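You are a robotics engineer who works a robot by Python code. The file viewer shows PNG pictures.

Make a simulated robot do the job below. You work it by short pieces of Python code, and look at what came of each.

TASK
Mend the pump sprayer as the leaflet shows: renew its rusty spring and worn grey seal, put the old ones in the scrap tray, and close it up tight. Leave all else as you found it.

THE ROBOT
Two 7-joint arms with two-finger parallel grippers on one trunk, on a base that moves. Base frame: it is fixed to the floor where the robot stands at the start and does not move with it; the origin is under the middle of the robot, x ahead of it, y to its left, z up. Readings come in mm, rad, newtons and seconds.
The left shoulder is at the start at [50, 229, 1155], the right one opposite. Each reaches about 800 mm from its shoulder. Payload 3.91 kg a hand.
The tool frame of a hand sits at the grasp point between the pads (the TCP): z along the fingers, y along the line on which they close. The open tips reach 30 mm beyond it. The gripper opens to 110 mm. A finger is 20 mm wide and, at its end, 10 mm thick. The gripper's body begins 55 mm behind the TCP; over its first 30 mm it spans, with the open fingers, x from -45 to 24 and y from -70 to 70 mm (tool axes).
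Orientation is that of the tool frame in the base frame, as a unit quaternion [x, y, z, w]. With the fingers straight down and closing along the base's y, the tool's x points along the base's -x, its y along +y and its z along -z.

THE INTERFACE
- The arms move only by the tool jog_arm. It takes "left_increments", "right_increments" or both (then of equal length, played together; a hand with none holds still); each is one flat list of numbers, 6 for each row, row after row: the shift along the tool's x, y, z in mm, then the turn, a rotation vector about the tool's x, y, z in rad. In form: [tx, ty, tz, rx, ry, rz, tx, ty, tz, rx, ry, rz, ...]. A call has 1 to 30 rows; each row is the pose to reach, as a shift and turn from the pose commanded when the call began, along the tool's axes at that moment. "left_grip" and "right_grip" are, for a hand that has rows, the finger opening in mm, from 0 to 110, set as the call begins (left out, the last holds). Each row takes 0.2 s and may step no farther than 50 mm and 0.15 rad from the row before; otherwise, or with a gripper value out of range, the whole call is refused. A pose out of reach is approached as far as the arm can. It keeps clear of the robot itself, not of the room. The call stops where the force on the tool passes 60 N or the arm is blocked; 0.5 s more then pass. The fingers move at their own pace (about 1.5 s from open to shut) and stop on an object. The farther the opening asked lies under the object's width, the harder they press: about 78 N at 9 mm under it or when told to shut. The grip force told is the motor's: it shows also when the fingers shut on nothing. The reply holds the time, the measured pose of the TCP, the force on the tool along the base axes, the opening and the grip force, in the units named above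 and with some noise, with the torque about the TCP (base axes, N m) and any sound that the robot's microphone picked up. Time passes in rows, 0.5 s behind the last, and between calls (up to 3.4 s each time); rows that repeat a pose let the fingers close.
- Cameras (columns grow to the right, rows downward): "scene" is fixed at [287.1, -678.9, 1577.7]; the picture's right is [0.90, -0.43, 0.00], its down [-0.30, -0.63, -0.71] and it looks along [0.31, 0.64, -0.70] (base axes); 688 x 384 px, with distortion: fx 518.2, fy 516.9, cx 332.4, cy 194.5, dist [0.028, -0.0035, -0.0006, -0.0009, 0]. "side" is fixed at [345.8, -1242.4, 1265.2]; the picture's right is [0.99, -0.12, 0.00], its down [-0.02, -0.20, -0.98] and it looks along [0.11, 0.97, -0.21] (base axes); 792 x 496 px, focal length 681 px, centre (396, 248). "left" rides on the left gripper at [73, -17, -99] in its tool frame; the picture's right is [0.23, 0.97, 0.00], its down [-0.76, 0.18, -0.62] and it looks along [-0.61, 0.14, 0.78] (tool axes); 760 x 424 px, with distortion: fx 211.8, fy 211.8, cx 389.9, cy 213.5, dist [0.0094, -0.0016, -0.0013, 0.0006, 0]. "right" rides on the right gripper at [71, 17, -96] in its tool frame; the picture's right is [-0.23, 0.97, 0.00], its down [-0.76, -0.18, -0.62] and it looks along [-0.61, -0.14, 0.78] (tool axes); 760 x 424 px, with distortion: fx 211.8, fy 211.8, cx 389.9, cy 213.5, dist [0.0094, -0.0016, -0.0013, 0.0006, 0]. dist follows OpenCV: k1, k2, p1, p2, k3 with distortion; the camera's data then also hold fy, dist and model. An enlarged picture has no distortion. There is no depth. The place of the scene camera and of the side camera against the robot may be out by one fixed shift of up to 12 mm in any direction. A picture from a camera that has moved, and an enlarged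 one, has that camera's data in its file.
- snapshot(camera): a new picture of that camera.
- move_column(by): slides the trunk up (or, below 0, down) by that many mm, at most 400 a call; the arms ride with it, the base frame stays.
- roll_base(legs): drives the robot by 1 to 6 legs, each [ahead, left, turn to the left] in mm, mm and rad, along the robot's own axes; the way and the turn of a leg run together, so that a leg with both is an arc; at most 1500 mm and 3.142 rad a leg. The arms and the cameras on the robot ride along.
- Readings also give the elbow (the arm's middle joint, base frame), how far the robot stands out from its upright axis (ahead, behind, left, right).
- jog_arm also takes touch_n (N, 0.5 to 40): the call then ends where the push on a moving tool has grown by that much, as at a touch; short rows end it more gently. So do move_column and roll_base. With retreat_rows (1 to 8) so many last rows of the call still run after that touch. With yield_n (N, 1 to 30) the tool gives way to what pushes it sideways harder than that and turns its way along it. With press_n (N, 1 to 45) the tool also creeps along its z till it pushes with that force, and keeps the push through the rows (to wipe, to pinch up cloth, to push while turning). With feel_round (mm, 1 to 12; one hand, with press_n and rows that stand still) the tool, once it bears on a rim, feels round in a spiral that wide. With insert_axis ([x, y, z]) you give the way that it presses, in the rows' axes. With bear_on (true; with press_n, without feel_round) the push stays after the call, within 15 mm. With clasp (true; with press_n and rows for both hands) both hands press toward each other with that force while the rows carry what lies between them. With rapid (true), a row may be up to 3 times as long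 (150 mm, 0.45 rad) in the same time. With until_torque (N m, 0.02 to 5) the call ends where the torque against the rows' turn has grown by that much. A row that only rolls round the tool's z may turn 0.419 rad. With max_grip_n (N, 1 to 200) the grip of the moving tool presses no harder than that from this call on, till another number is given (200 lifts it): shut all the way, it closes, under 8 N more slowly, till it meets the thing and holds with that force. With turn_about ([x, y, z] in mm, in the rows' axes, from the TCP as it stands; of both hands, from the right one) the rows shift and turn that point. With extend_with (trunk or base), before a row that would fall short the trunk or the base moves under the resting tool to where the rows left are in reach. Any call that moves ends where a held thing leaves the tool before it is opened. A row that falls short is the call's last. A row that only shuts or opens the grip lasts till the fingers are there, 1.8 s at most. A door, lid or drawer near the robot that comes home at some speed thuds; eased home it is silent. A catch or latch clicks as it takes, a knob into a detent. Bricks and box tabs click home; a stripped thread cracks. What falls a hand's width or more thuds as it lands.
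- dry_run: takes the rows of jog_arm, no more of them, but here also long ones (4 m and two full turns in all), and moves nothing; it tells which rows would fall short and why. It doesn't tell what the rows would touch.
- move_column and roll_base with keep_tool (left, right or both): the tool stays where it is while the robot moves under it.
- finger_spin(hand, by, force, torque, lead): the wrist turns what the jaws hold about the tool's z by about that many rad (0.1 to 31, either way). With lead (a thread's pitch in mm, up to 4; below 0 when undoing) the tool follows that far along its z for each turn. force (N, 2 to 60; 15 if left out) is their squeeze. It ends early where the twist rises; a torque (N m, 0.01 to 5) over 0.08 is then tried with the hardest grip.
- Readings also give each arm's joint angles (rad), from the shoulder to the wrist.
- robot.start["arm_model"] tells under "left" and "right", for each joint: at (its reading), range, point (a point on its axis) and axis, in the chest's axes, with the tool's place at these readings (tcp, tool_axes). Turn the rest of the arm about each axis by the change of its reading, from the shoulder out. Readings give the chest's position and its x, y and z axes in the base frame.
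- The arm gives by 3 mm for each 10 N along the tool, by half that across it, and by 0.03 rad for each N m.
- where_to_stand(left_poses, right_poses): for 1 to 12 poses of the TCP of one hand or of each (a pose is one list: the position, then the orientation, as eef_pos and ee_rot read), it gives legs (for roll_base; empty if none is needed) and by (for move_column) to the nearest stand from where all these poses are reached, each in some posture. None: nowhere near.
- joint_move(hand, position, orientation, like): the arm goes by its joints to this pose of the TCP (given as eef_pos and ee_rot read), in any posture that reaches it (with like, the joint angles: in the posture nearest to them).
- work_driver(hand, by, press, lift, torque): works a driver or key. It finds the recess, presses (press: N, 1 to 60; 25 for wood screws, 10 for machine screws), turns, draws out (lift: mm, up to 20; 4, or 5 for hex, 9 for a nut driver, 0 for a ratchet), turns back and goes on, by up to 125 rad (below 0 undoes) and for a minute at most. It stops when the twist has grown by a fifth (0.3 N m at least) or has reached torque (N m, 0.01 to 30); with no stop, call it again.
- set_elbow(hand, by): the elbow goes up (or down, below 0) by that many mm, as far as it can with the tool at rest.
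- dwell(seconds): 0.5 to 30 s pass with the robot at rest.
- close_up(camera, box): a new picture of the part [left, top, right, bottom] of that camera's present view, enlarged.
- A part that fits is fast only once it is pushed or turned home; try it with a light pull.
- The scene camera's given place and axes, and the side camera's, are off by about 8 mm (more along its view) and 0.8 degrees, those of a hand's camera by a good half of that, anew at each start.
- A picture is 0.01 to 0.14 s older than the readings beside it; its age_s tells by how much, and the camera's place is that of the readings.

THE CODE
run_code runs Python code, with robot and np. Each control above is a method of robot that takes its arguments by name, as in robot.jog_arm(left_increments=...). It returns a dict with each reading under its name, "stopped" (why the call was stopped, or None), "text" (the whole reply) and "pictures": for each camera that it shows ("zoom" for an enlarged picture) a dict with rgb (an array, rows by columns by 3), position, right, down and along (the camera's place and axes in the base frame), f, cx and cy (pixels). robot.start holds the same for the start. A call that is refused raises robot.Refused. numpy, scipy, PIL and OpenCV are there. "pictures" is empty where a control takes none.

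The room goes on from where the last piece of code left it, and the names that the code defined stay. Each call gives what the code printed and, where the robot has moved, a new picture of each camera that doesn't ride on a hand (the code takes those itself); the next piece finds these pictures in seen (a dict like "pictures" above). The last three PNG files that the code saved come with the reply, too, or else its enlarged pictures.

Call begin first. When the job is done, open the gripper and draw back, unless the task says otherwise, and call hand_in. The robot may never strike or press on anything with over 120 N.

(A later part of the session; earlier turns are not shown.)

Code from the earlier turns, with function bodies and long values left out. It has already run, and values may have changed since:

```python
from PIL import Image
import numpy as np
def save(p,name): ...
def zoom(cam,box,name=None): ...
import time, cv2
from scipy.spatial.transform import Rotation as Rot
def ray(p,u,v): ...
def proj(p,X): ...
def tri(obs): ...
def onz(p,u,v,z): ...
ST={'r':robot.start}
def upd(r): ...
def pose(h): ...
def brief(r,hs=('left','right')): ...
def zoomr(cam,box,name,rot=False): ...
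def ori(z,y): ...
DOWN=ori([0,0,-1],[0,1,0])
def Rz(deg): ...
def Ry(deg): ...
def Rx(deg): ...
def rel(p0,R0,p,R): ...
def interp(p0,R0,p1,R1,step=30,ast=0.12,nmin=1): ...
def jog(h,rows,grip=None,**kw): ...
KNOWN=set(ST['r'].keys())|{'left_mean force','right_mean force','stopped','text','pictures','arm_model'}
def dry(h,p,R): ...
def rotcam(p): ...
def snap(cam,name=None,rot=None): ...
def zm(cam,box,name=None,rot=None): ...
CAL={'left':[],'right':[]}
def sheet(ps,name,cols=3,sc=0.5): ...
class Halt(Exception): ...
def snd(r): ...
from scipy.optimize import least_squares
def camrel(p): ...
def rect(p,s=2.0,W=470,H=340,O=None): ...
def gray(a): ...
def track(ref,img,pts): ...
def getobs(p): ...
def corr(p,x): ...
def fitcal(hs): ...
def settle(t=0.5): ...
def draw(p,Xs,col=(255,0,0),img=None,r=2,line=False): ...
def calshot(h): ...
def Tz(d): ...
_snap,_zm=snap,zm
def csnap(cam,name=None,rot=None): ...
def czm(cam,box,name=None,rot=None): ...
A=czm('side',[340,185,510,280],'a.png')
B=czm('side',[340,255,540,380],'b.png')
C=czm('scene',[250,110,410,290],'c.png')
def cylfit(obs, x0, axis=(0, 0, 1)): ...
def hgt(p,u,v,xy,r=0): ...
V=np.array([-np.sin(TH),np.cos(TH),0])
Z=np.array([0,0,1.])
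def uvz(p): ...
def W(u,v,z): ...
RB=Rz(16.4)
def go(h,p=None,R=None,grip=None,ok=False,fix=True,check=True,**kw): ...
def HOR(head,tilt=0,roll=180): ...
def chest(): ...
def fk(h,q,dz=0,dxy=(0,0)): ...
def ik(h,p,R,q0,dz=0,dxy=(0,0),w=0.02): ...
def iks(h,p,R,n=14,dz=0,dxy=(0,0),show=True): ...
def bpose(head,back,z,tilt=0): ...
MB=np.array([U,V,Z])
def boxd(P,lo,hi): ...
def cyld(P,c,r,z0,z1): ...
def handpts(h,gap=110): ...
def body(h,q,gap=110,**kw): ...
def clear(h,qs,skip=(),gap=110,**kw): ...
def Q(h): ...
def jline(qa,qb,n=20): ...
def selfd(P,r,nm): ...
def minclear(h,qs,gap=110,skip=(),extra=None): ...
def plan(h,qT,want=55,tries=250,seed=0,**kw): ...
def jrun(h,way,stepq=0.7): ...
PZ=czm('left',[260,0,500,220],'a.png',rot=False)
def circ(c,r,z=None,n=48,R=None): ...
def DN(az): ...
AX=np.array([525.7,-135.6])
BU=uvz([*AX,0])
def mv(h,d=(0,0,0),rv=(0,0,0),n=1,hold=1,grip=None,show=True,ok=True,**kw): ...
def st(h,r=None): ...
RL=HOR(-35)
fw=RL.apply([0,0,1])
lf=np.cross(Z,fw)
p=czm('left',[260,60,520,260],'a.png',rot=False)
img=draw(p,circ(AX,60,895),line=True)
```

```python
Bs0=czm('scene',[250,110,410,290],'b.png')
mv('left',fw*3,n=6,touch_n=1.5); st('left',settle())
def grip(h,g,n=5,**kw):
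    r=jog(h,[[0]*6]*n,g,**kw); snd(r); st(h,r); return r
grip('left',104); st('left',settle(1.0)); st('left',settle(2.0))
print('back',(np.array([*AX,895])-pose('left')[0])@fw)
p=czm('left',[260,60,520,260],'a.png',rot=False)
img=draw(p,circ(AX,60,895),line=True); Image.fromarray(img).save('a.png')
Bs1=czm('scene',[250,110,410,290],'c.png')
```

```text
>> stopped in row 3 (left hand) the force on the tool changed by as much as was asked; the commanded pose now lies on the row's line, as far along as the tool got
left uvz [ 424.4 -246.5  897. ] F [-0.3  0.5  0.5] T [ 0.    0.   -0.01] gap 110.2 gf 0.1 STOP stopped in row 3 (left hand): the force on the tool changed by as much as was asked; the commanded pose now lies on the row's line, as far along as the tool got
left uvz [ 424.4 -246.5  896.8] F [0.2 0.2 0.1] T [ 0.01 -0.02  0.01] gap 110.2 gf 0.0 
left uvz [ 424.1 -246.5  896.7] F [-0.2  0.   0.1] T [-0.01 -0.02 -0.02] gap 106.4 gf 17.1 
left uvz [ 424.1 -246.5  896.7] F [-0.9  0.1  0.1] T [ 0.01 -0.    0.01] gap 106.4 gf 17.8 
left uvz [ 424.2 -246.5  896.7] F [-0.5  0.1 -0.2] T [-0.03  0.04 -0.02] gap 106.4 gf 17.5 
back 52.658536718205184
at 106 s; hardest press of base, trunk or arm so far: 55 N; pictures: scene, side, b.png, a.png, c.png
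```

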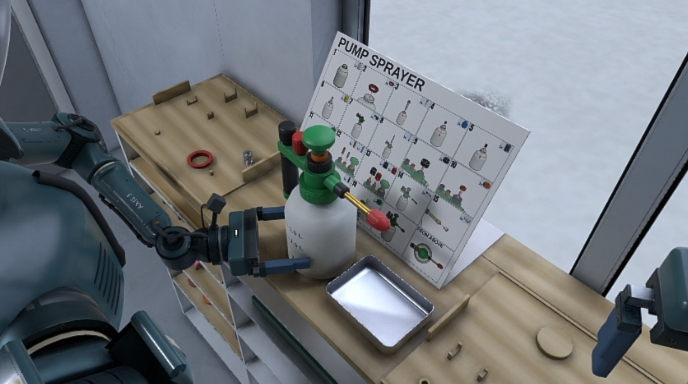

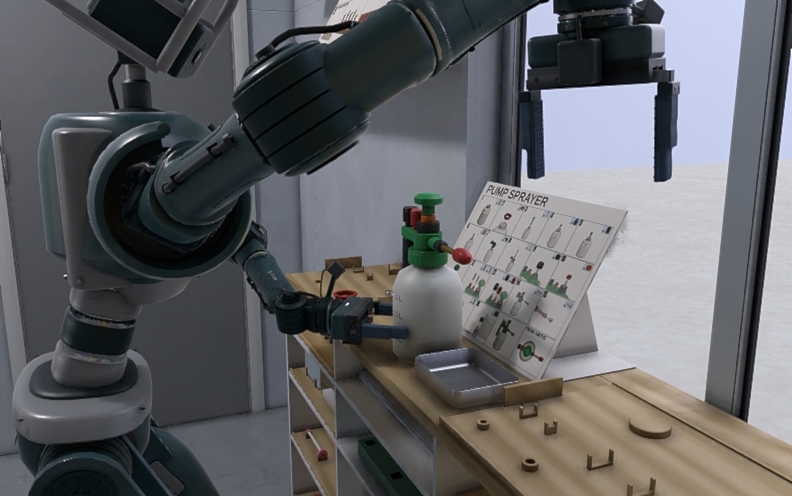

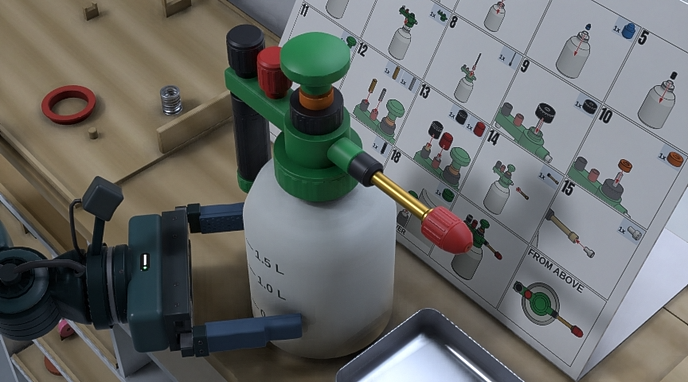

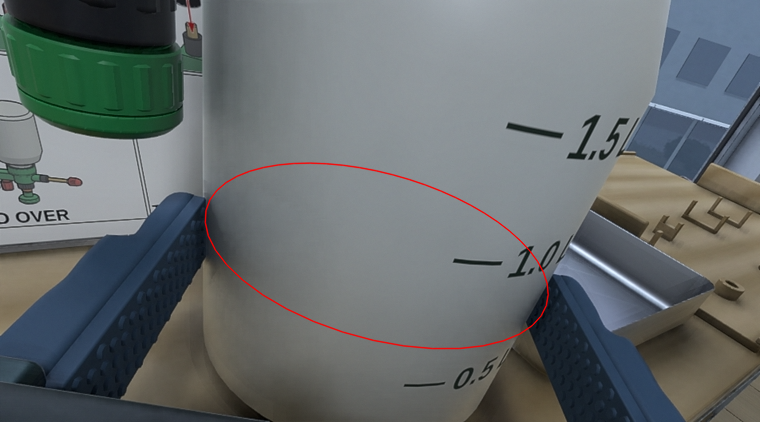

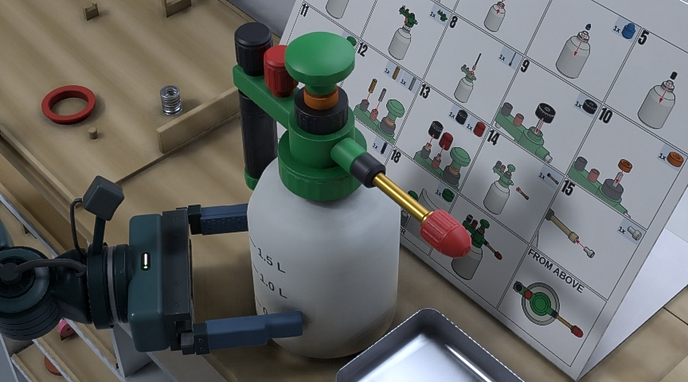

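```python
grip('left',96); st('left',settle(1.0)); st('left',settle(3.0))
qT=ik('right',np.array([*AX,1200]),DN(-89.2),np.array([2.3,0.1,-2.0,1.2,-0.8,1.6,2.45]))[0]; print(qT.round(2))
way,vio=plan('right',qT); print(vio,np.round(way,2))
pts=[Q('right')]+way
for a,b in zip(pts[:-1],pts[1:]):
    for q in jline(a,b,5)[1:]: print(uvz(fk('right',q)[0]),uvz(fk('right',q)[2][3]).round(),minclear('right',[q]).round())
```

```text
>> stopped in row 3 (left hand) the held thing left the tool; the commanded pose is now the measured one
left uvz [ 424.3 -246.5  896.8] F [-0.2  0.5 -0.3] T [ 0.01 -0.03  0.  ] gap 96.4 gf 0.0 STOP stopped in row 3 (left hand): the held thing left the tool; the commanded pose is now the measured one
left uvz [ 424.2 -246.5  896.7] F [ 0.1 -0.   0. ] T [-0.02  0.01  0.  ] gap 96.4 gf 0.0 
left uvz [ 424.2 -246.5  896.7] F [ 0. -0. -0.] T [-0.03 -0.02 -0.03] gap 96.4 gf 0.1 
[ 2.33  0.13 -1.99  1.22 -0.77  1.61  2.49]
0 [[ 2.33  0.13 -1.99  1.22 -0.77  1.61  2.49]]
[ 454.  -674.4 1266.2] [ 169. -726. 1316.] [251.]
[ 490.1 -547.9 1272.3] [ 214. -665. 1351.] [200.]
[ 496.2 -411.4 1248.4] [ 252. -592. 1367.] [136.]
[ 466.  -278.5 1200. ] [ 278. -512. 1365.] [52.]
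at 112 s; hardest press of base, trunk or arm so far: 55 N; pictures: scene, side
```

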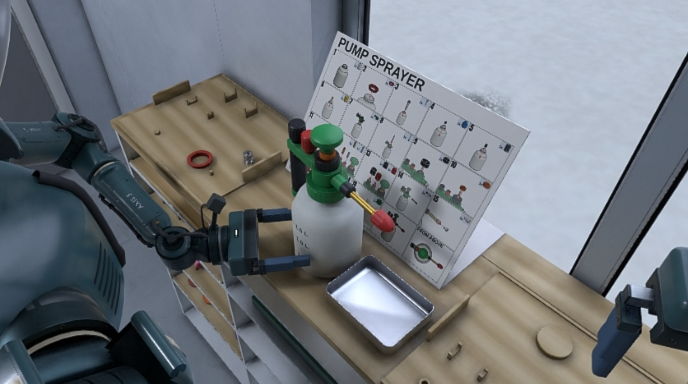

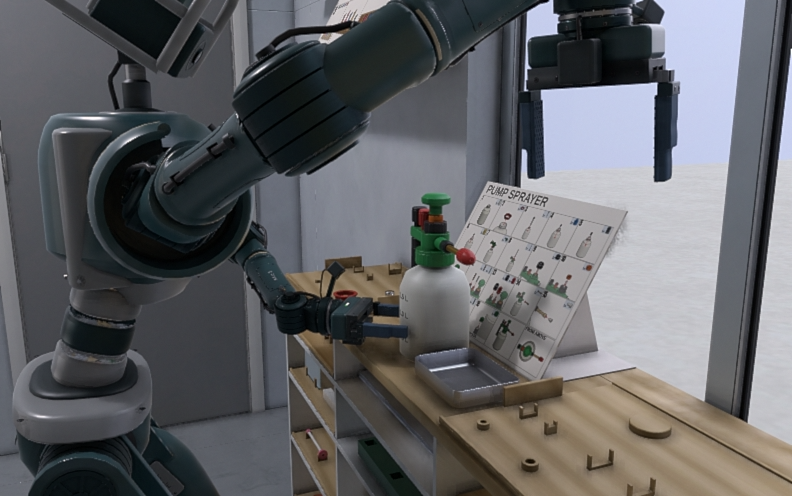

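```python
grip('left',110)
BU=BU+[12,-9,0]
qT=ik('right',np.array([*AX,1205])+W(12,-9,0),DN(-95),np.array([2.3,0.1,-2.0,1.2,-0.8,1.6,2.45]))[0]
jrun('right',[qT])
A=czm('side',[350,185,520,280],'a.png'); C=czm('scene',[250,110,410,290],'b.png'); PR=czm('right',[290,0,490,130],'c.png',rot=False)
```

```text
left uvz [ 424.2 -246.5  896.7] F [-0.   0.1  0.1] T [ 0.05 -0.   -0.05] gap 110.2 gf 0.0 
right uvz [ 478.5 -287.6 1206. ] q [ 2.35  0.13 -2.04  1.18 -0.74  1.61  2.53] elb [ 276. -509. 1368.]
at 120 s; hardest press of base, trunk or arm so far: 55 N; pictures: scene, side, a.png, b.png, c.png
```

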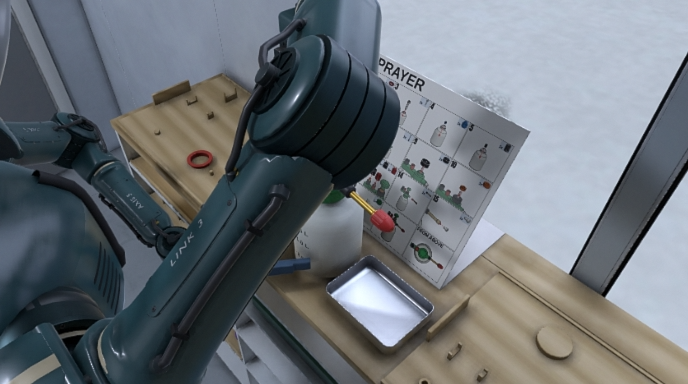

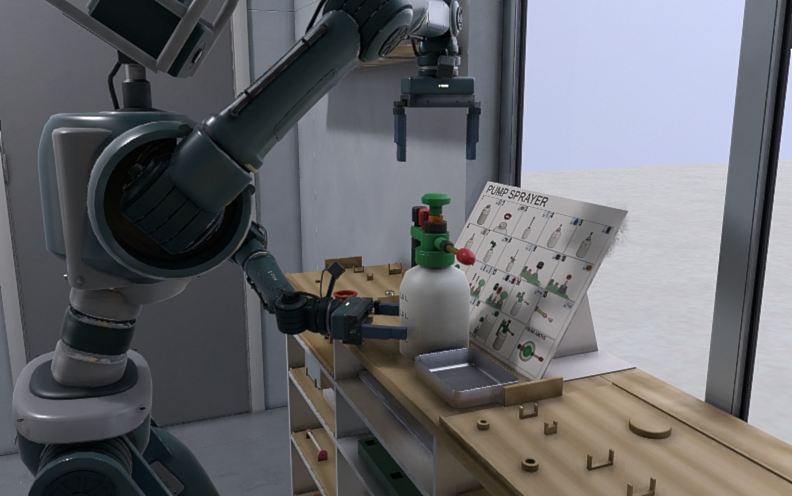

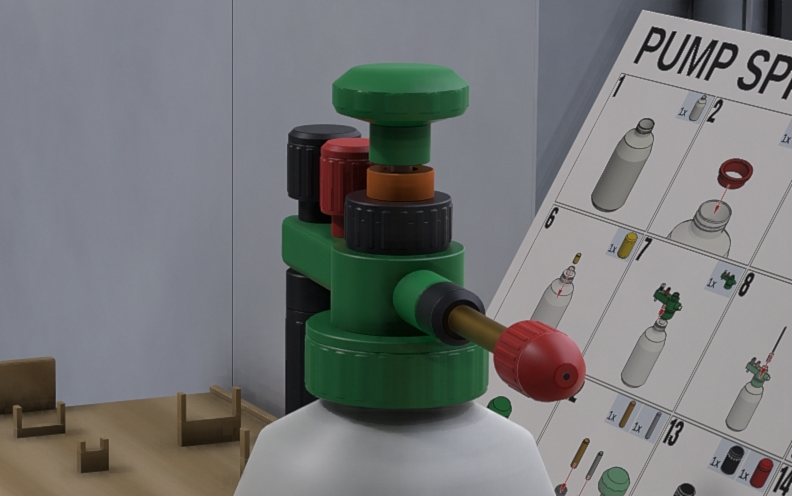

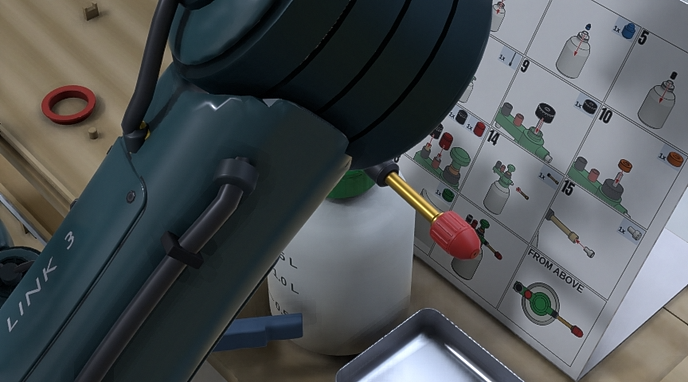

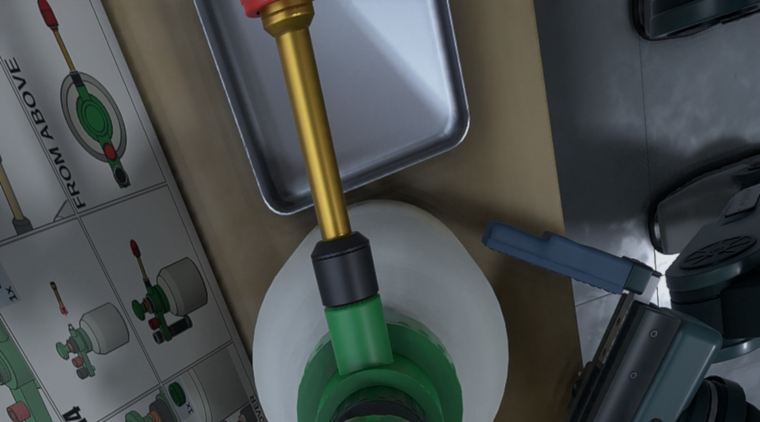

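```python
PR=czm('right',[310,95,480,215],'a.png',rot=False)
LZ=czm('left',[260,0,520,260],'b.png',rot=False)
print(hgt(A,400,66,[539.5,-140.5]),hgt(A,335,85,[539.5,-140.5]),hgt(A,335,108,[539.5,-140.5]))
```

```text
1120.3 1113.5 1105.2
at 120 s; hardest press of base, trunk or arm so far: 55 N; pictures: a.png, b.png
```

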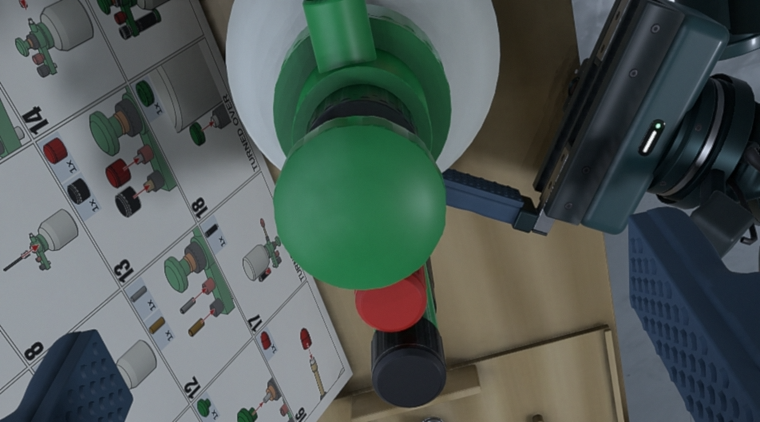

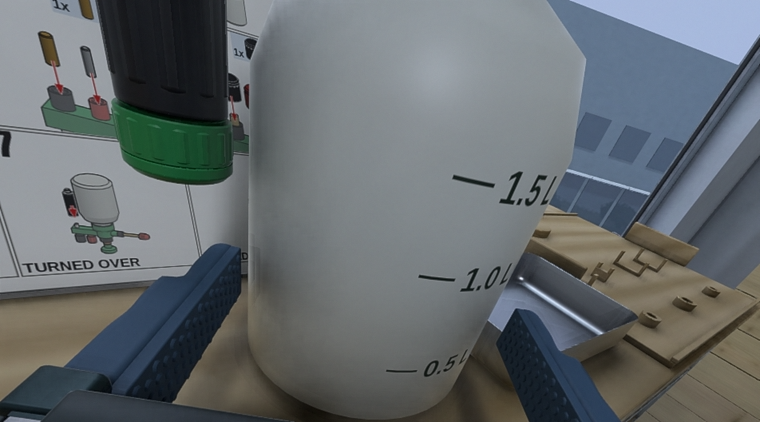

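```python
def circfit(p,pts,z):
    P=np.array([onz(p,u,v,z)[:2] for u,v in pts]); 
    s=least_squares(lambda x:np.hypot(*(P-x[:2]).T)-x[2],[*P.mean(0),20]); return s.x.round(1),np.abs(s.fun).max().round(1)
print('knob',circfit(PR,[(274,205),(445,205),(358,289),(360,127),(300,266),(420,264),(300,148),(420,148)],1113.5))
print('black',onz(PR,409,375,1086),'red',onz(PR,390,300,1086))
print(cylfit([(LZ,248,290,0),(LZ,250,100,0),(LZ,573,150,0),(LZ,495,305,0),(PR,227,50,0),(PR,499,50,0)],[539,-140]))
print(cylfit([(A,304,370,0),(A,489,370,0),(A,330,290,1),(A,465,265,1),(A,332,97,2),(A,469,97,2),(C,412,260,3),(C,268,290,3),(LZ,248,290,3),(LZ,250,100,3),(LZ,573,150,3),(LZ,495,305,3)],[539,-140]))
print('noz',tri([(A,566,376),(C,474,250)]))
```

```text
knob (array([ 540.8, -137.3,   24. ]), np.float64(0.4))
black [ 525.2  -61.4 1086. ] red [ 532.   -93.4 1086. ]
(array([ 537.4, -134.4,   56.5]), array([ 0.3,  0.1,  2.1,  3. , -0.5, -5. ]))
(array([ 540.6, -137.3,   33.5,   24.2,   24.3,   59.6]), array([ 0.1, -0.1,  0.1, -0.1, -0.1,  0.1,  0.4,  0.5, -0. , -0.3, -0.7,
        0.2]))
noz (array([ 570. , -283.2, 1039.6]), [0.3, 0.3])
at 120 s; hardest press of base, trunk or arm so far: 55 N; pictures: none, as the robot has not moved
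```

```python
AX=np.array([540.7,-137.3]); BU=uvz([*AX,0]); print(BU)
go('right',[*AX,1160],DN(-95),grip=72)
go('right',[*AX,1085],DN(-95),step=12,touch_n=4)
go('right',[*AX,1068],DN(-95),step=4,touch_n=3,ok=True)
A=czm('side',[350,160,520,280],'a.png'); PR=czm('right',[270,20,510,240],'b.png',rot=False)
```

```text
[ 479.9 -284.4    0. ]
right uvz [ 479.8 -284.1 1160.6] err [-0.1  0.2  0.6] ang 0.003 Fuvz [0.3 0.1 0.1] gap 72.0 gf 0.1 elb [ 285. -514. 1357.] 
right uvz [ 478.1 -283.6 1084.8] err [-1.9  0.8 -0.2] ang 0.006 Fuvz [-0.2  0.1 -0.2] gap 72.0 gf 0.0 elb [ 307. -516. 1333.] 
right uvz [ 480.1 -285.1 1066.3] err [ 0.2 -0.7 -1.7] ang 0.005 Fuvz [ 0.   0.5 -0.1] gap 72.0 gf 0.0 elb [ 307. -519. 1328.]
at 131 s; hardest press of base, trunk or arm so far: 55 N; pictures: scene, side, a.png, b.png
```

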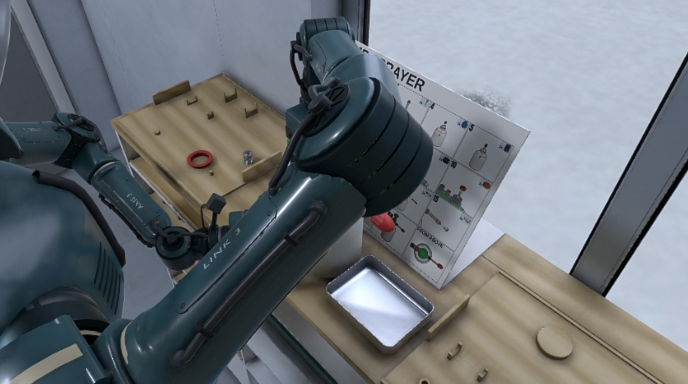

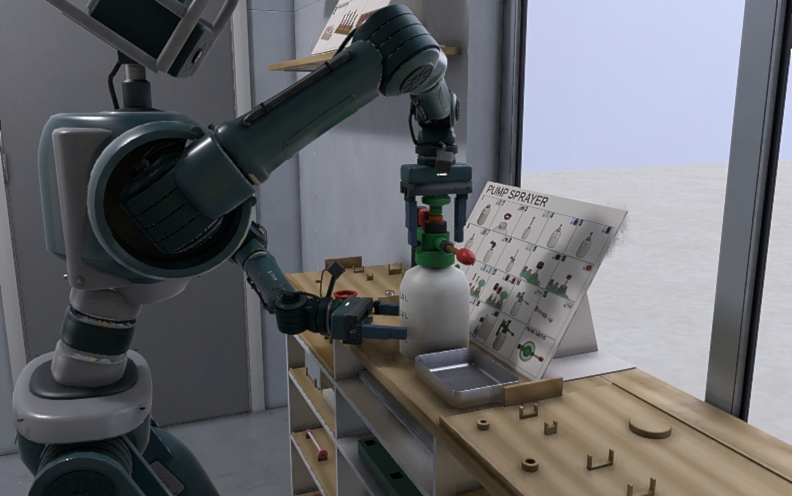

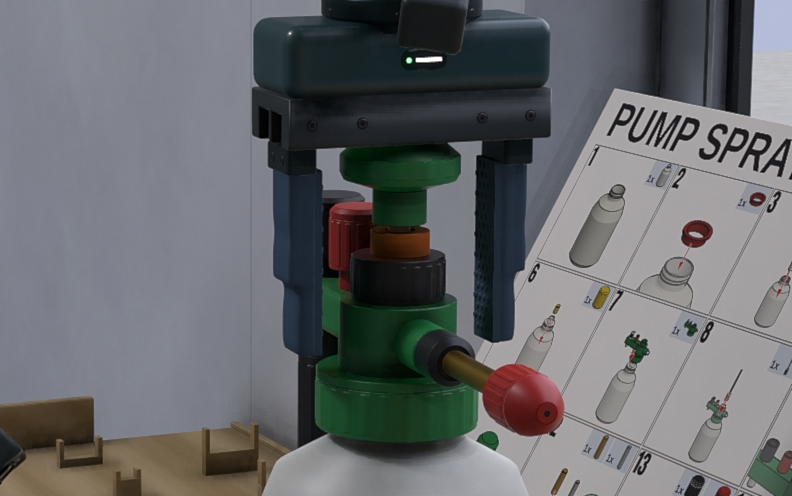

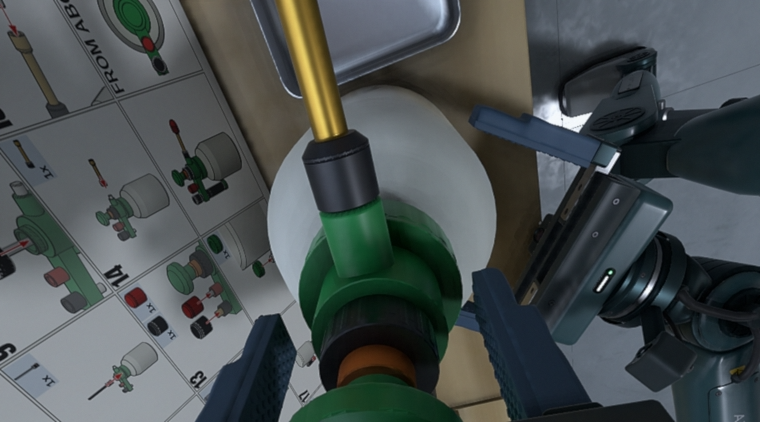

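```python
def tcirc(h,r,zt,off=(0,0)):
    t,R=pose(h); return circ(t+R.apply([off[0],off[1],zt]),r,R=R)
def overlay(p,curves,name,col=(255,0,0)):
    img=None
    for c in curves: img=draw(p,c,col,img,line=True)
    Image.fromarray(img).save(name)
PR=czm('right',[310,100,470,240],rot=False)
tz=pose('right')[0][2]
overlay(PR,[tcirc('right',24,tz-1053.7),tcirc('right',19.3,tz-1074),tcirc('right',12,tz-1084),tcirc('right',33,tz-1026),tcirc('right',24,tz-1105)],'a.png')
```

```text
at 131 s; hardest press of base, trunk or arm so far: 55 N; pictures: a.png
```

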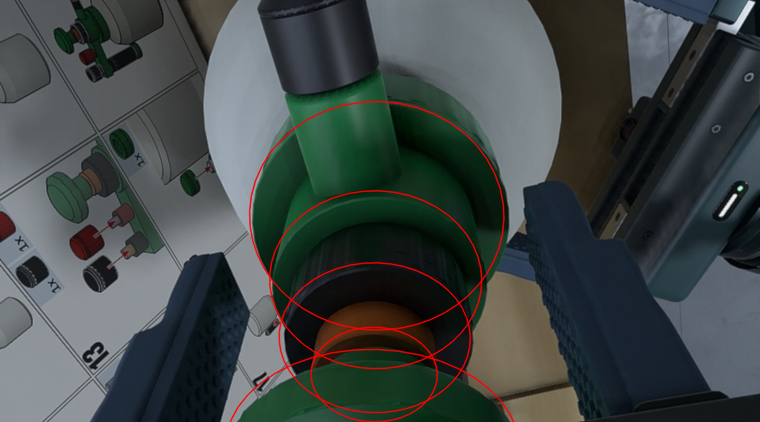

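```python
mv('right',V*0.8,n=1)
grip('right',38,n=7); st('right',settle(1.0))
pb,_=bpose(-35,58,895)
go('left',pb+lf*0.5,RL,step=5,touch_n=3,ok=True)
p=czm('left',[260,60,520,260],rot=False); overlay(p,[circ(AX,60,895)],'a.png')
A=czm('side',[350,160,520,280],'b.png')
```

```text
right uvz [ 479.6 -284.6 1066.3] F [-0.1  0.2  0.4] T [-0.03  0.02  0.02] gap 72.0 gf 0.0 
right uvz [ 478.8 -281.9 1066.4] F [-0.9  0.3  0. ] T [ 0.01  0.02 -0.01] gap 47.1 gf 68.9 
right uvz [ 478.8 -281.9 1066.3] F [-1.1  0.1  0.2] T [0.   0.   0.02] gap 47.1 gf 70.0 
left uvz [ 433.1 -251.   894.6] err [ 0.3 -0.3 -0.4] ang 0.004 Fuvz [0.2 0.3 0. ] gap 110.2 gf 0.0 elb [236. 141. 978.]
at 137 s; hardest press of base, trunk or arm so far: 55 N; pictures: scene, side, a.png, b.png
```

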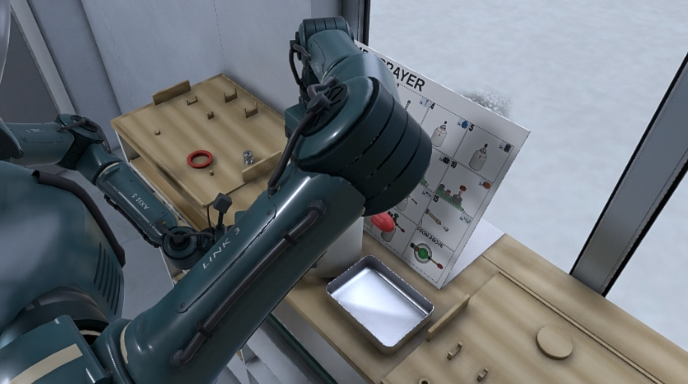

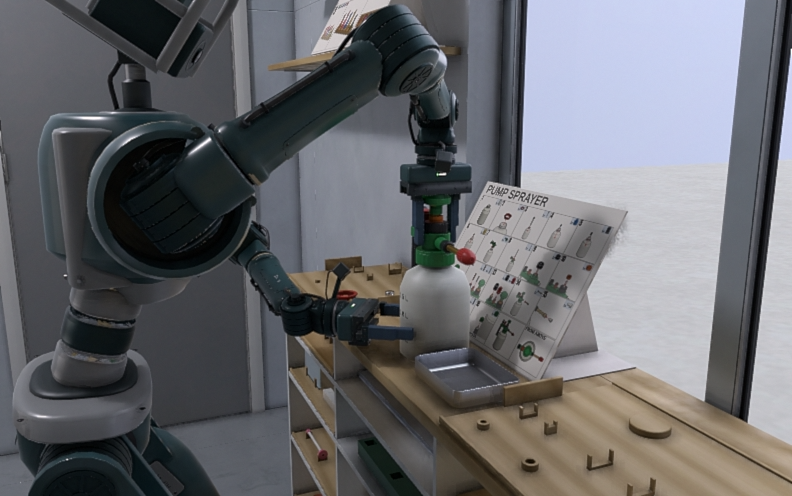

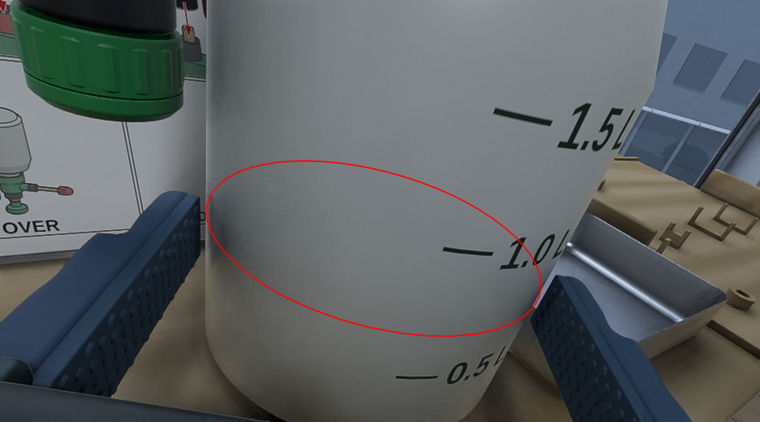

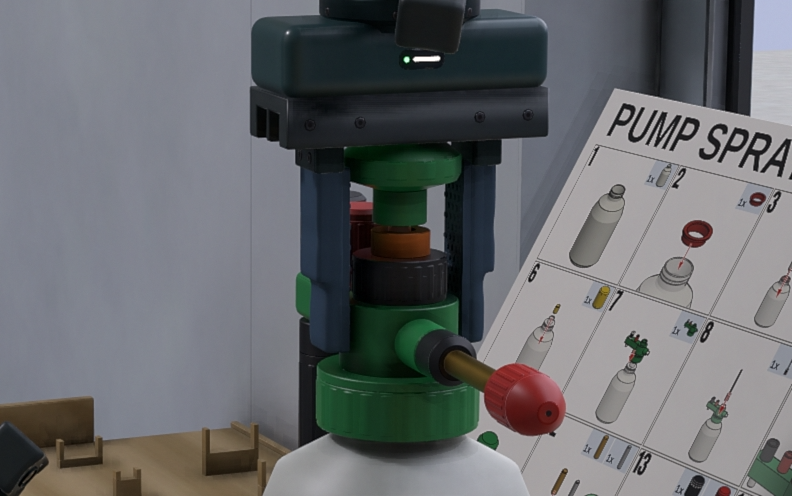

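```python
st('right',settle())
PR=czm('right',[310,100,470,240],rot=False)
tz=pose('right')[0][2]
overlay(PR,[tcirc('right',24,tz-1053.7),tcirc('right',19.3,tz-1074),tcirc('right',33,tz-1026),tcirc('right',24,tz-1105)],'a.png')
print(ST['r']['right_joint angles'],pose('right')[1].as_matrix().round(3))
```

```text
right uvz [ 478.8 -281.9 1066.3] F [-1.3  0.5 -0. ] T [-0.02  0.03  0.02] gap 47.1 gf 69.7 
[2.187, 0.154, -2.135, 1.431, -0.878, 1.286, 2.651] [[ 0.198 -0.98   0.004]
 [-0.98  -0.198  0.002]
 [-0.001 -0.004 -1.   ]]
at 138 s; hardest press of base, trunk or arm so far: 55 N; pictures: scene, side, a.png
```

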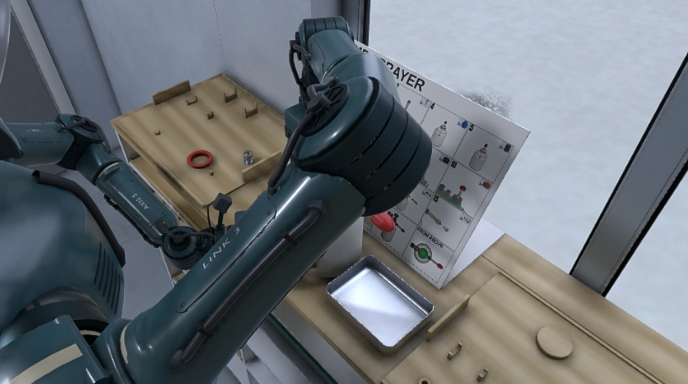

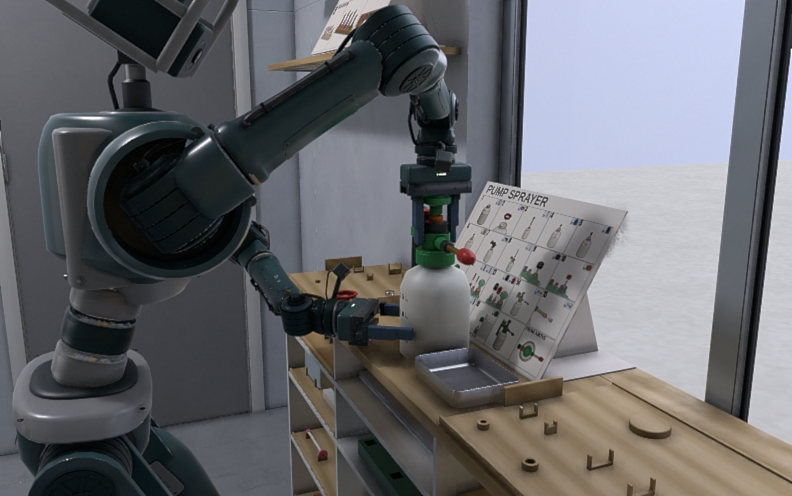

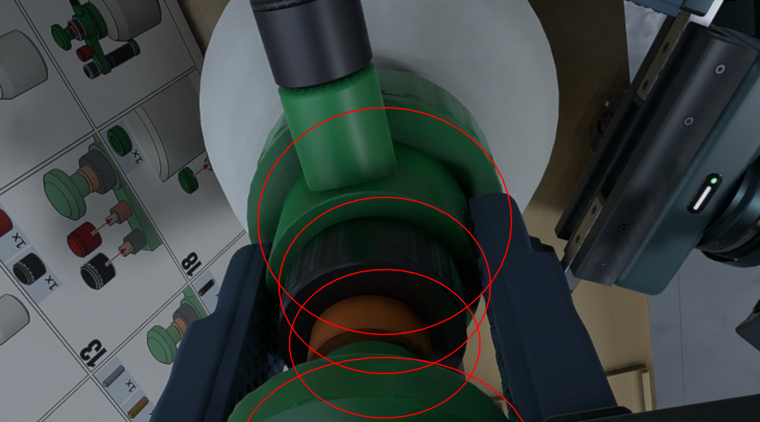

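```python
for h in('left','right'):
    for c in CAL[h][-6:]:
        a,b=camrel(c); print(h,a.round(1),Rot.from_matrix(b).as_rotvec().round(4))
for k in range(3):
    settle()
    for h in('left','right'):
        p=_snap(h,rot=False); a,b=camrel(p); t,R,_,_=fk(h,Q(h))
        print(h,pose(h)[0],p['position'],a.round(1),'fk',t.round(1),'cam in fk',R.inv().apply(p['position']-t).round(1))
```

```text
left [ 73.6 -18.  -99.4] [-0.5663 -0.4523  1.2874]
left [ 73.6 -17.  -99.3] [-0.5688 -0.4511  1.2878]
left [  71.   -17.7 -100.8] [-0.5643 -0.4515  1.2887]
left [  73.4  -18.7 -100.3] [-0.5687 -0.4487  1.2871]
left [ 74.4 -18.2 -99.7] [-0.5674 -0.4485  1.2898]
left [  73.4  -16.5 -100.7] [-0.565  -0.4516  1.2856]
right [ 70.8  16.9 -96.9] [-0.4806 -0.603   1.7256]
right [ 71.2  17.3 -97.4] [-0.4778 -0.6042  1.7204]
right [ 71.4  17.3 -95.4] [-0.4783 -0.6024  1.7204]
right [ 71.9  17.8 -96.2] [-0.4797 -0.6035  1.725 ]
right [ 72.2  16.8 -95. ] [-0.478  -0.6018  1.7233]
right [ 72.7  16.7 -98.8] [-0.4805 -0.6022  1.724 ]
left [ 486.3 -118.4  894.6] [397.7 -70.7 968.7] [ 74.5 -16.9 -98.9] fk [ 486.4 -120.3  893.9] cam in fk [ 75.2 -18.8 -99.5]
right [ 538.9 -135.2 1066.3] [ 538.2 -209.5 1162.4] [ 72.6  15.  -96.2] fk [ 540.1 -137.4 1066.1] cam in fk [ 70.2  15.7 -96.4]
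left [ 486.3 -118.4  894.6] [397.7 -70.7 968.7] [ 74.6 -16.9 -98.8] fk [ 486.4 -120.3  893.9] cam in fk [ 75.2 -18.8 -99.5]
right [ 538.9 -135.2 1066.3] [ 538.2 -209.5 1162.4] [ 72.6  15.  -96.2] fk [ 540.1 -137.4 1066.1] cam in fk [ 70.2  15.7 -96.4]
left [ 486.3 -118.5  894.7] [397.7 -70.8 968.7] [ 74.4 -16.9 -98.9] fk [ 486.4 -120.3  893.9] cam in fk [ 75.2 -18.7 -99.4]
right [ 538.9 -135.2 1066.3] [ 538.2 -209.6 1162.4] [ 72.7  15.  -96.2] fk [ 540.1 -137.4 1066.1] cam in fk [ 70.3  15.7 -96.4]
at 139 s; hardest press of base, trunk or arm so far: 55 N; pictures: scene, side
```

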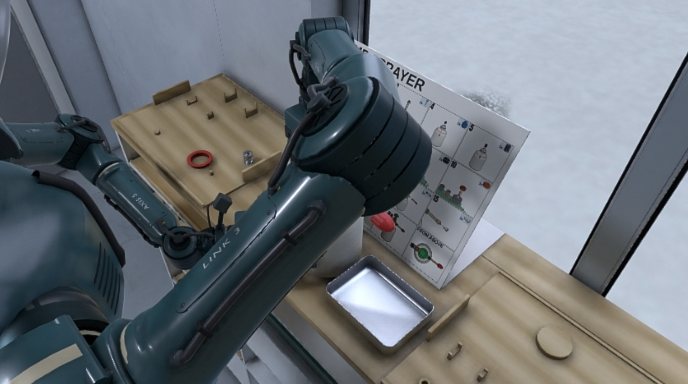

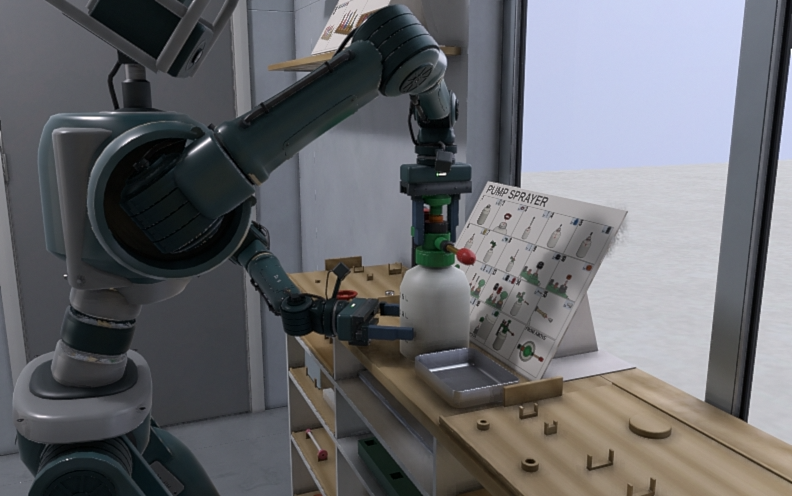

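```python
prev=None
for k in range(6):
    mv('left',-fw*4,n=1,show=False); mv('left',fw*4,n=1,hold=2,show=False); settle()
    p=_zm('left',[400,100,500,200],rot=False); g=cv2.cvtColor(np.asarray(p['rgb']).astype('uint8'),cv2.COLOR_RGB2GRAY).astype('float32')[20:300,100:420]
    if prev is None: prev=g
    print(pose('left')[0],p['position'],p['along'],fk('left',Q('left'))[0].round(1),np.round(cv2.phaseCorrelate(prev,g)[0],2),p['f'])
```

```text
[ 485.5 -118.2  894.8] [397.4 -70.8 968.9] [ 0.6988 -0.3852 -0.6027] [ 486.  -120.7  894.4] [0. 0.] 896.4
[ 486.3 -120.4  896.1] [397.7 -70.9 969.2] [ 0.6989 -0.3852 -0.6027] [ 485.7 -120.7  893.7] [-0.65  4.53] 896.4
[ 485.4 -118.6  894.7] [398.8 -71.3 967.7] [ 0.6976 -0.3862 -0.6034] [ 485.5 -120.9  892.5] [  0.44 -10.08] 896.4
[ 485.2 -120.1  895.5] [396.1 -72.9 968.8] [ 0.6997 -0.385  -0.6018] [ 484.4 -121.4  894.3] [-0.04 -1.52] 896.4
[ 486.5 -118.2  895. ] [397.2 -70.9 968. ] [ 0.6987 -0.3856 -0.6026] [ 485.7 -121.4  894.2] [ 0.44 -8.75] 896.4
[ 486.5 -119.7  895.8] [398.4 -71.9 969.1] [ 0.699  -0.3869 -0.6015] [ 486.3 -120.9  894.2] [-0.33  2.8 ] 896.4
at 150 s; hardest press of base, trunk or arm so far: 55 N; pictures: scene, side, 318_zoom.png, 322_zoom.png, 326_zoom.png
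```

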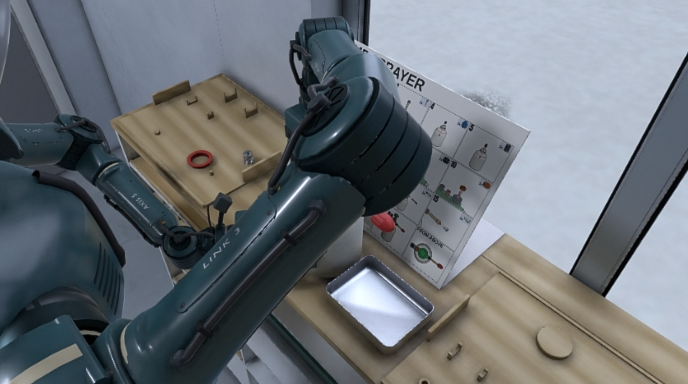

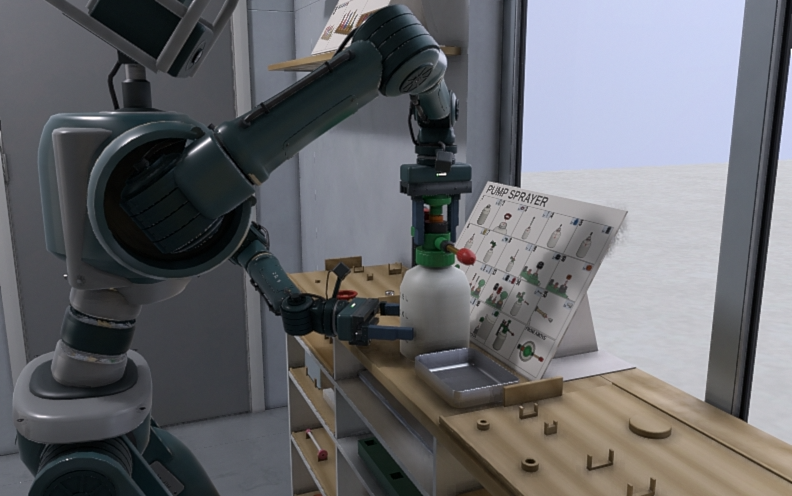

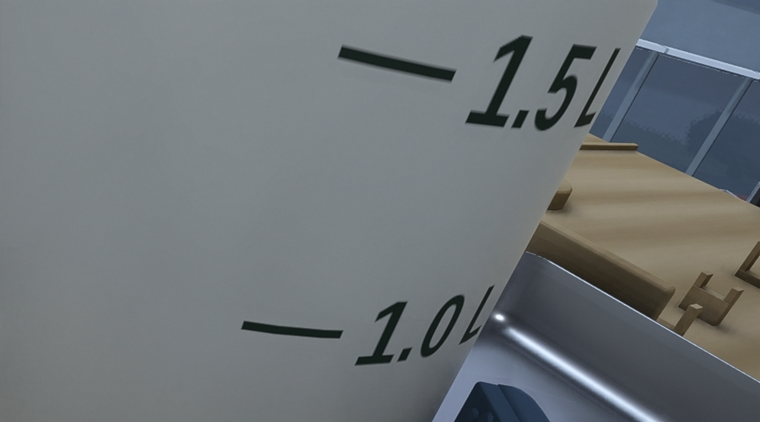

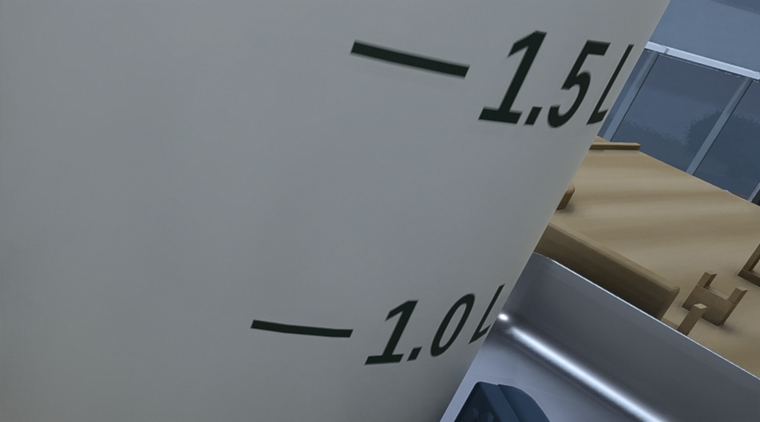

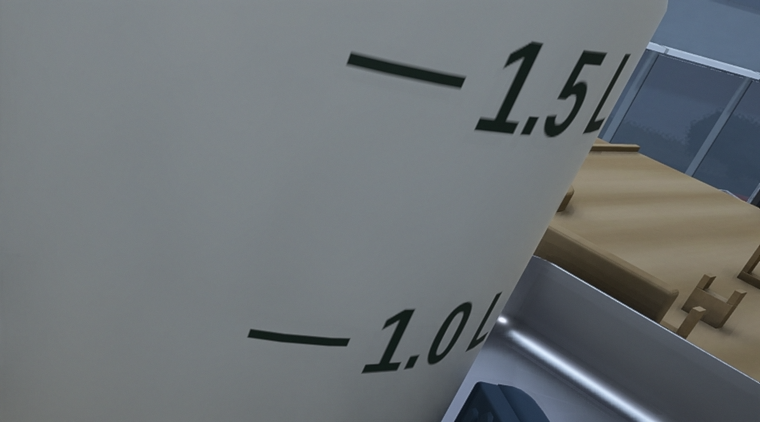

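```python
CREL={}
for h,pp in(('left',[73.3,-17.3,-99.3]),('right',[71.3,16.9,-96.3])):
    Ms=Rot.from_matrix([camrel(c)[1] for c in CAL[h]]).mean(); CREL[h]=(np.array(pp),Ms)
def pose_from(p,h):
    p=p.get('raw',p); M=np.column_stack([p['right'],p['down'],p['along']])
    if p.get('rot'): M=M@np.diag([-1,-1,1])
    R=Rot.from_matrix(M)*CREL[h][1].inv(); return np.asarray(p['position'])-R.apply(CREL[h][0]),R
PC={}
def pose(h):
    key=ST['r']['t']
    if h not in PC or PC[h][0]!=key:
        PC[h]=(key,pose_from(robot.snapshot(camera=h)['pictures'][h],h))
    return PC[h][1]
CMD={}
def cmd(h):
    if h not in CMD: CMD[h]=[*pose(h),1]
    return CMD[h][0],CMD[h][1]
def blend(h):
    c=CMD[h]; t,R=pose(h)
    if np.linalg.norm(t-c[0])>4 or (c[1].inv()*R).magnitude()>0.03: return
    c[2]=min(c[2]+1,4); w=1/c[2]
    c[0]=c[0]+w*(t-c[0]); c[1]=c[1]*Rot.from_rotvec(w*(c[1].inv()*R).as_rotvec())
def jog(h,rows,grip=None,**kw):
    rows=np.asarray(rows,float).reshape(-1,6); t,R=cmd(h)
    a={h+'_increments':[float(x) for x in rows.ravel()]}
    if grip is not None: a[h+'_grip']=float(grip)
    r=upd(robot.jog_arm(**a,**kw))
    if r['stopped'] or any(k in kw for k in('press_n','yield_n','turn_about','retreat_rows')) or any('out of reach' in k for k in r): CMD.pop(h,None)
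    else: CMD[h][0]=t+R.apply(rows[-1,:3]); CMD[h][1]=R*Rot.from_rotvec(rows[-1,3:])
    return r
def st(h,r=None):
    r=r or ST['r']
    print(h,'uvz',uvz(pose(h)[0]),'F',uvz(r.get(h+'_mean force',r[h+'_force'])),'T',(MB@np.array(r[h+'_wrist_torque'])).round(2),'gap',r[h+'_finger_gap'],'gf',r[h+'_gripper_force'],('STOP '+r['stopped'][:90]) if r['stopped'] else '')
def snd(r):
    for k in r:
        if k not in KNOWN and 'joints allow' not in k and 'so far' not in k and 'stopped in' not in k: print('  >>',k,r[k])
def chk(h,r,ok=False):
    snd(r)
    if any('leant' in k or 'out of reach' in k for k in r) or (r['stopped'] and not ok):
        st(h,r); raise Halt(str(r['stopped']))
def go(h,p=None,R=None,grip=None,ok=False,check=True,step=30,ast=0.12,quiet=False,**kw):
    p0,R0=cmd(h)
    p=p0 if p is None else np.asarray(p,float); R=R0 if R is None else R
    if check and (np.linalg.norm(p-p0)>15 or (R0.inv()*R).magnitude()>0.1):
        t=dry(h,p,R)
        if 'every row' not in t: raise Halt('dry: '+t)
    while True:
        p0,R0=cmd(h); w=interp(p0,R0,p,R,step,ast); last=len(w)<30
        w=w+[w[-1]] if last else w[:min(len(w)-1,24)]
        r=jog(h,[rel(p0,R0,*x) for x in w],grip,**kw); chk(h,r,ok)
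        if last or r['stopped']: break
    snd(settle()); s=ST['r']
    if h in CMD: blend(h)
    pe,Re=pose(h)
    if not quiet: print(h,'uvz',uvz(pe),'err',uvz(pe-p),'ang',round(float((Re.inv()*R).magnitude()),3),'F',uvz(s[h+'_mean force']),'gap',s[h+'_finger_gap'],'gf',s[h+'_gripper_force'],'elb',uvz(s[h+'_elbow']).round(),'STOP '+str(r['stopped'])[:80] if r['stopped'] else '')
    return r
_jrun=jrun
def jrun(h,way,**kw):
    CMD.pop(h,None); _jrun(h,way,**kw)
settle(); st('left'); st('right')
PR=czm('right',[310,100,470,240],rot=False)
tz=pose('right')[0][2]
overlay(PR,[tcirc('right',24,tz-1053.7),tcirc('right',19.3,tz-1074),tcirc('right',33,tz-1026),tcirc('right',24,tz-1105)],'a.png')
```

```text
left uvz [ 433.6 -253.   896.5] F [ 0.1  0.3 -0.3] T [-0.02 -0.02  0.  ] gap 110.2 gf 0.1 
right uvz [ 480.4 -283.7 1065.9] F [-0.5  0.2 -0.4] T [ 0.02  0.   -0.01] gap 47.1 gf 69.9
at 150 s; hardest press of base, trunk or arm so far: 55 N; pictures: scene, side, a.png
```

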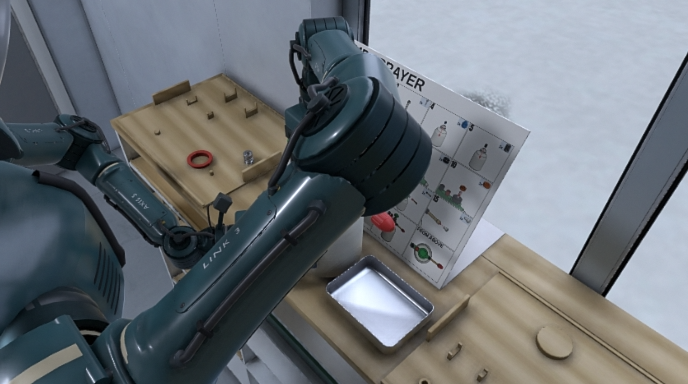

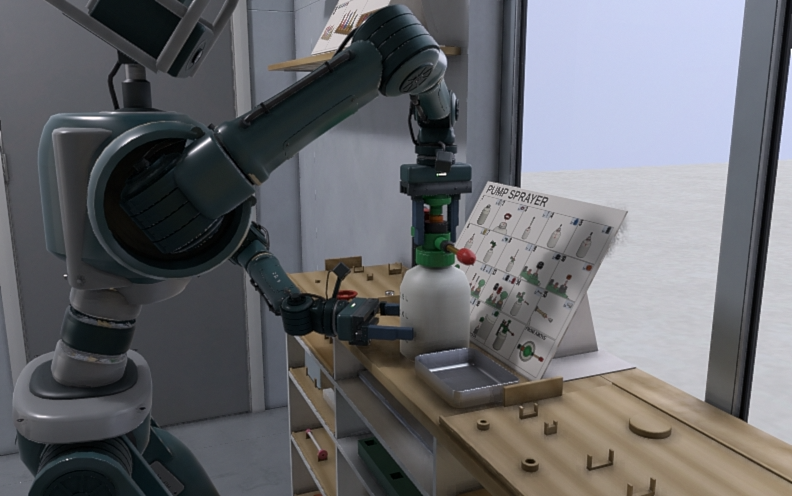

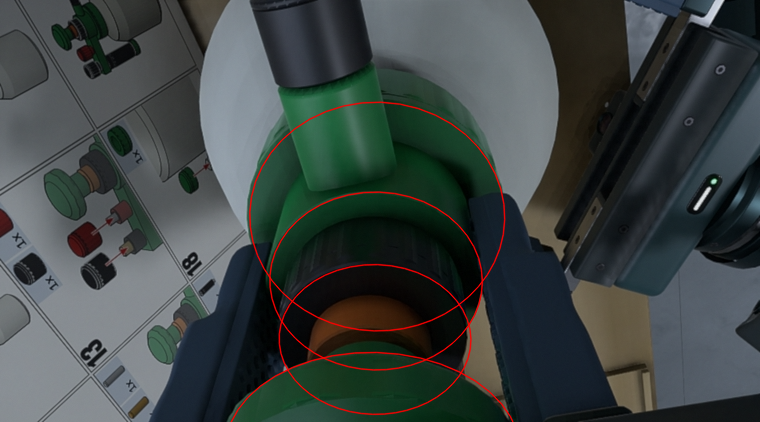

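```python
mv('right',-Z*4,n=4); st('right',settle())
pb,_=bpose(-35,51.5,895)
go('left',pb+lf*0.5,RL,step=1,touch_n=4,ok=True)
print('back',(np.array([*AX,895])-pose('left')[0])@fw)
grip('left',104,n=6); settle(1.0); st('left'); st('right')
p=czm('left',[260,60,520,260],rot=False); overlay(p,[circ(AX,60,895)],'a.png')
```

```text
right uvz [ 480.1 -283.9 1066. ] F [2.  1.7 7.1] T [-0.08  0.06  0.  ] gap 47.1 gf 69.5 
right uvz [ 480.1 -283.9 1066. ] F [1.5 1.3 8.5] T [-0.05  0.08  0.01] gap 47.1 gf 69.4 
left uvz [ 436.6 -253.6  894. ] err [-1.5  0.8 -1. ] ang 0.004 F [-2.5  0.1  0.4] gap 110.2 gf 0.0 elb [236. 141. 975.] 
back 53.15226071858775
left uvz [ 436.2 -255.   893.5] F [-3.  -0.4 -0. ] T [-0.04  0.   -0.28] gap 107.9 gf 29.9 
left uvz [ 436.2 -254.9  893.5] F [-3.4 -0.3  0. ] T [ 0.01  0.02 -0.24] gap 107.9 gf 30.0 
right uvz [ 478.7 -283.3 1066.5] F [2.4 1.7 7.6] T [-0.06  0.05  0.09] gap 47.1 gf 69.4
at 157 s; hardest press of base, trunk or arm so far: 55 N; pictures: scene, side, a.png
```

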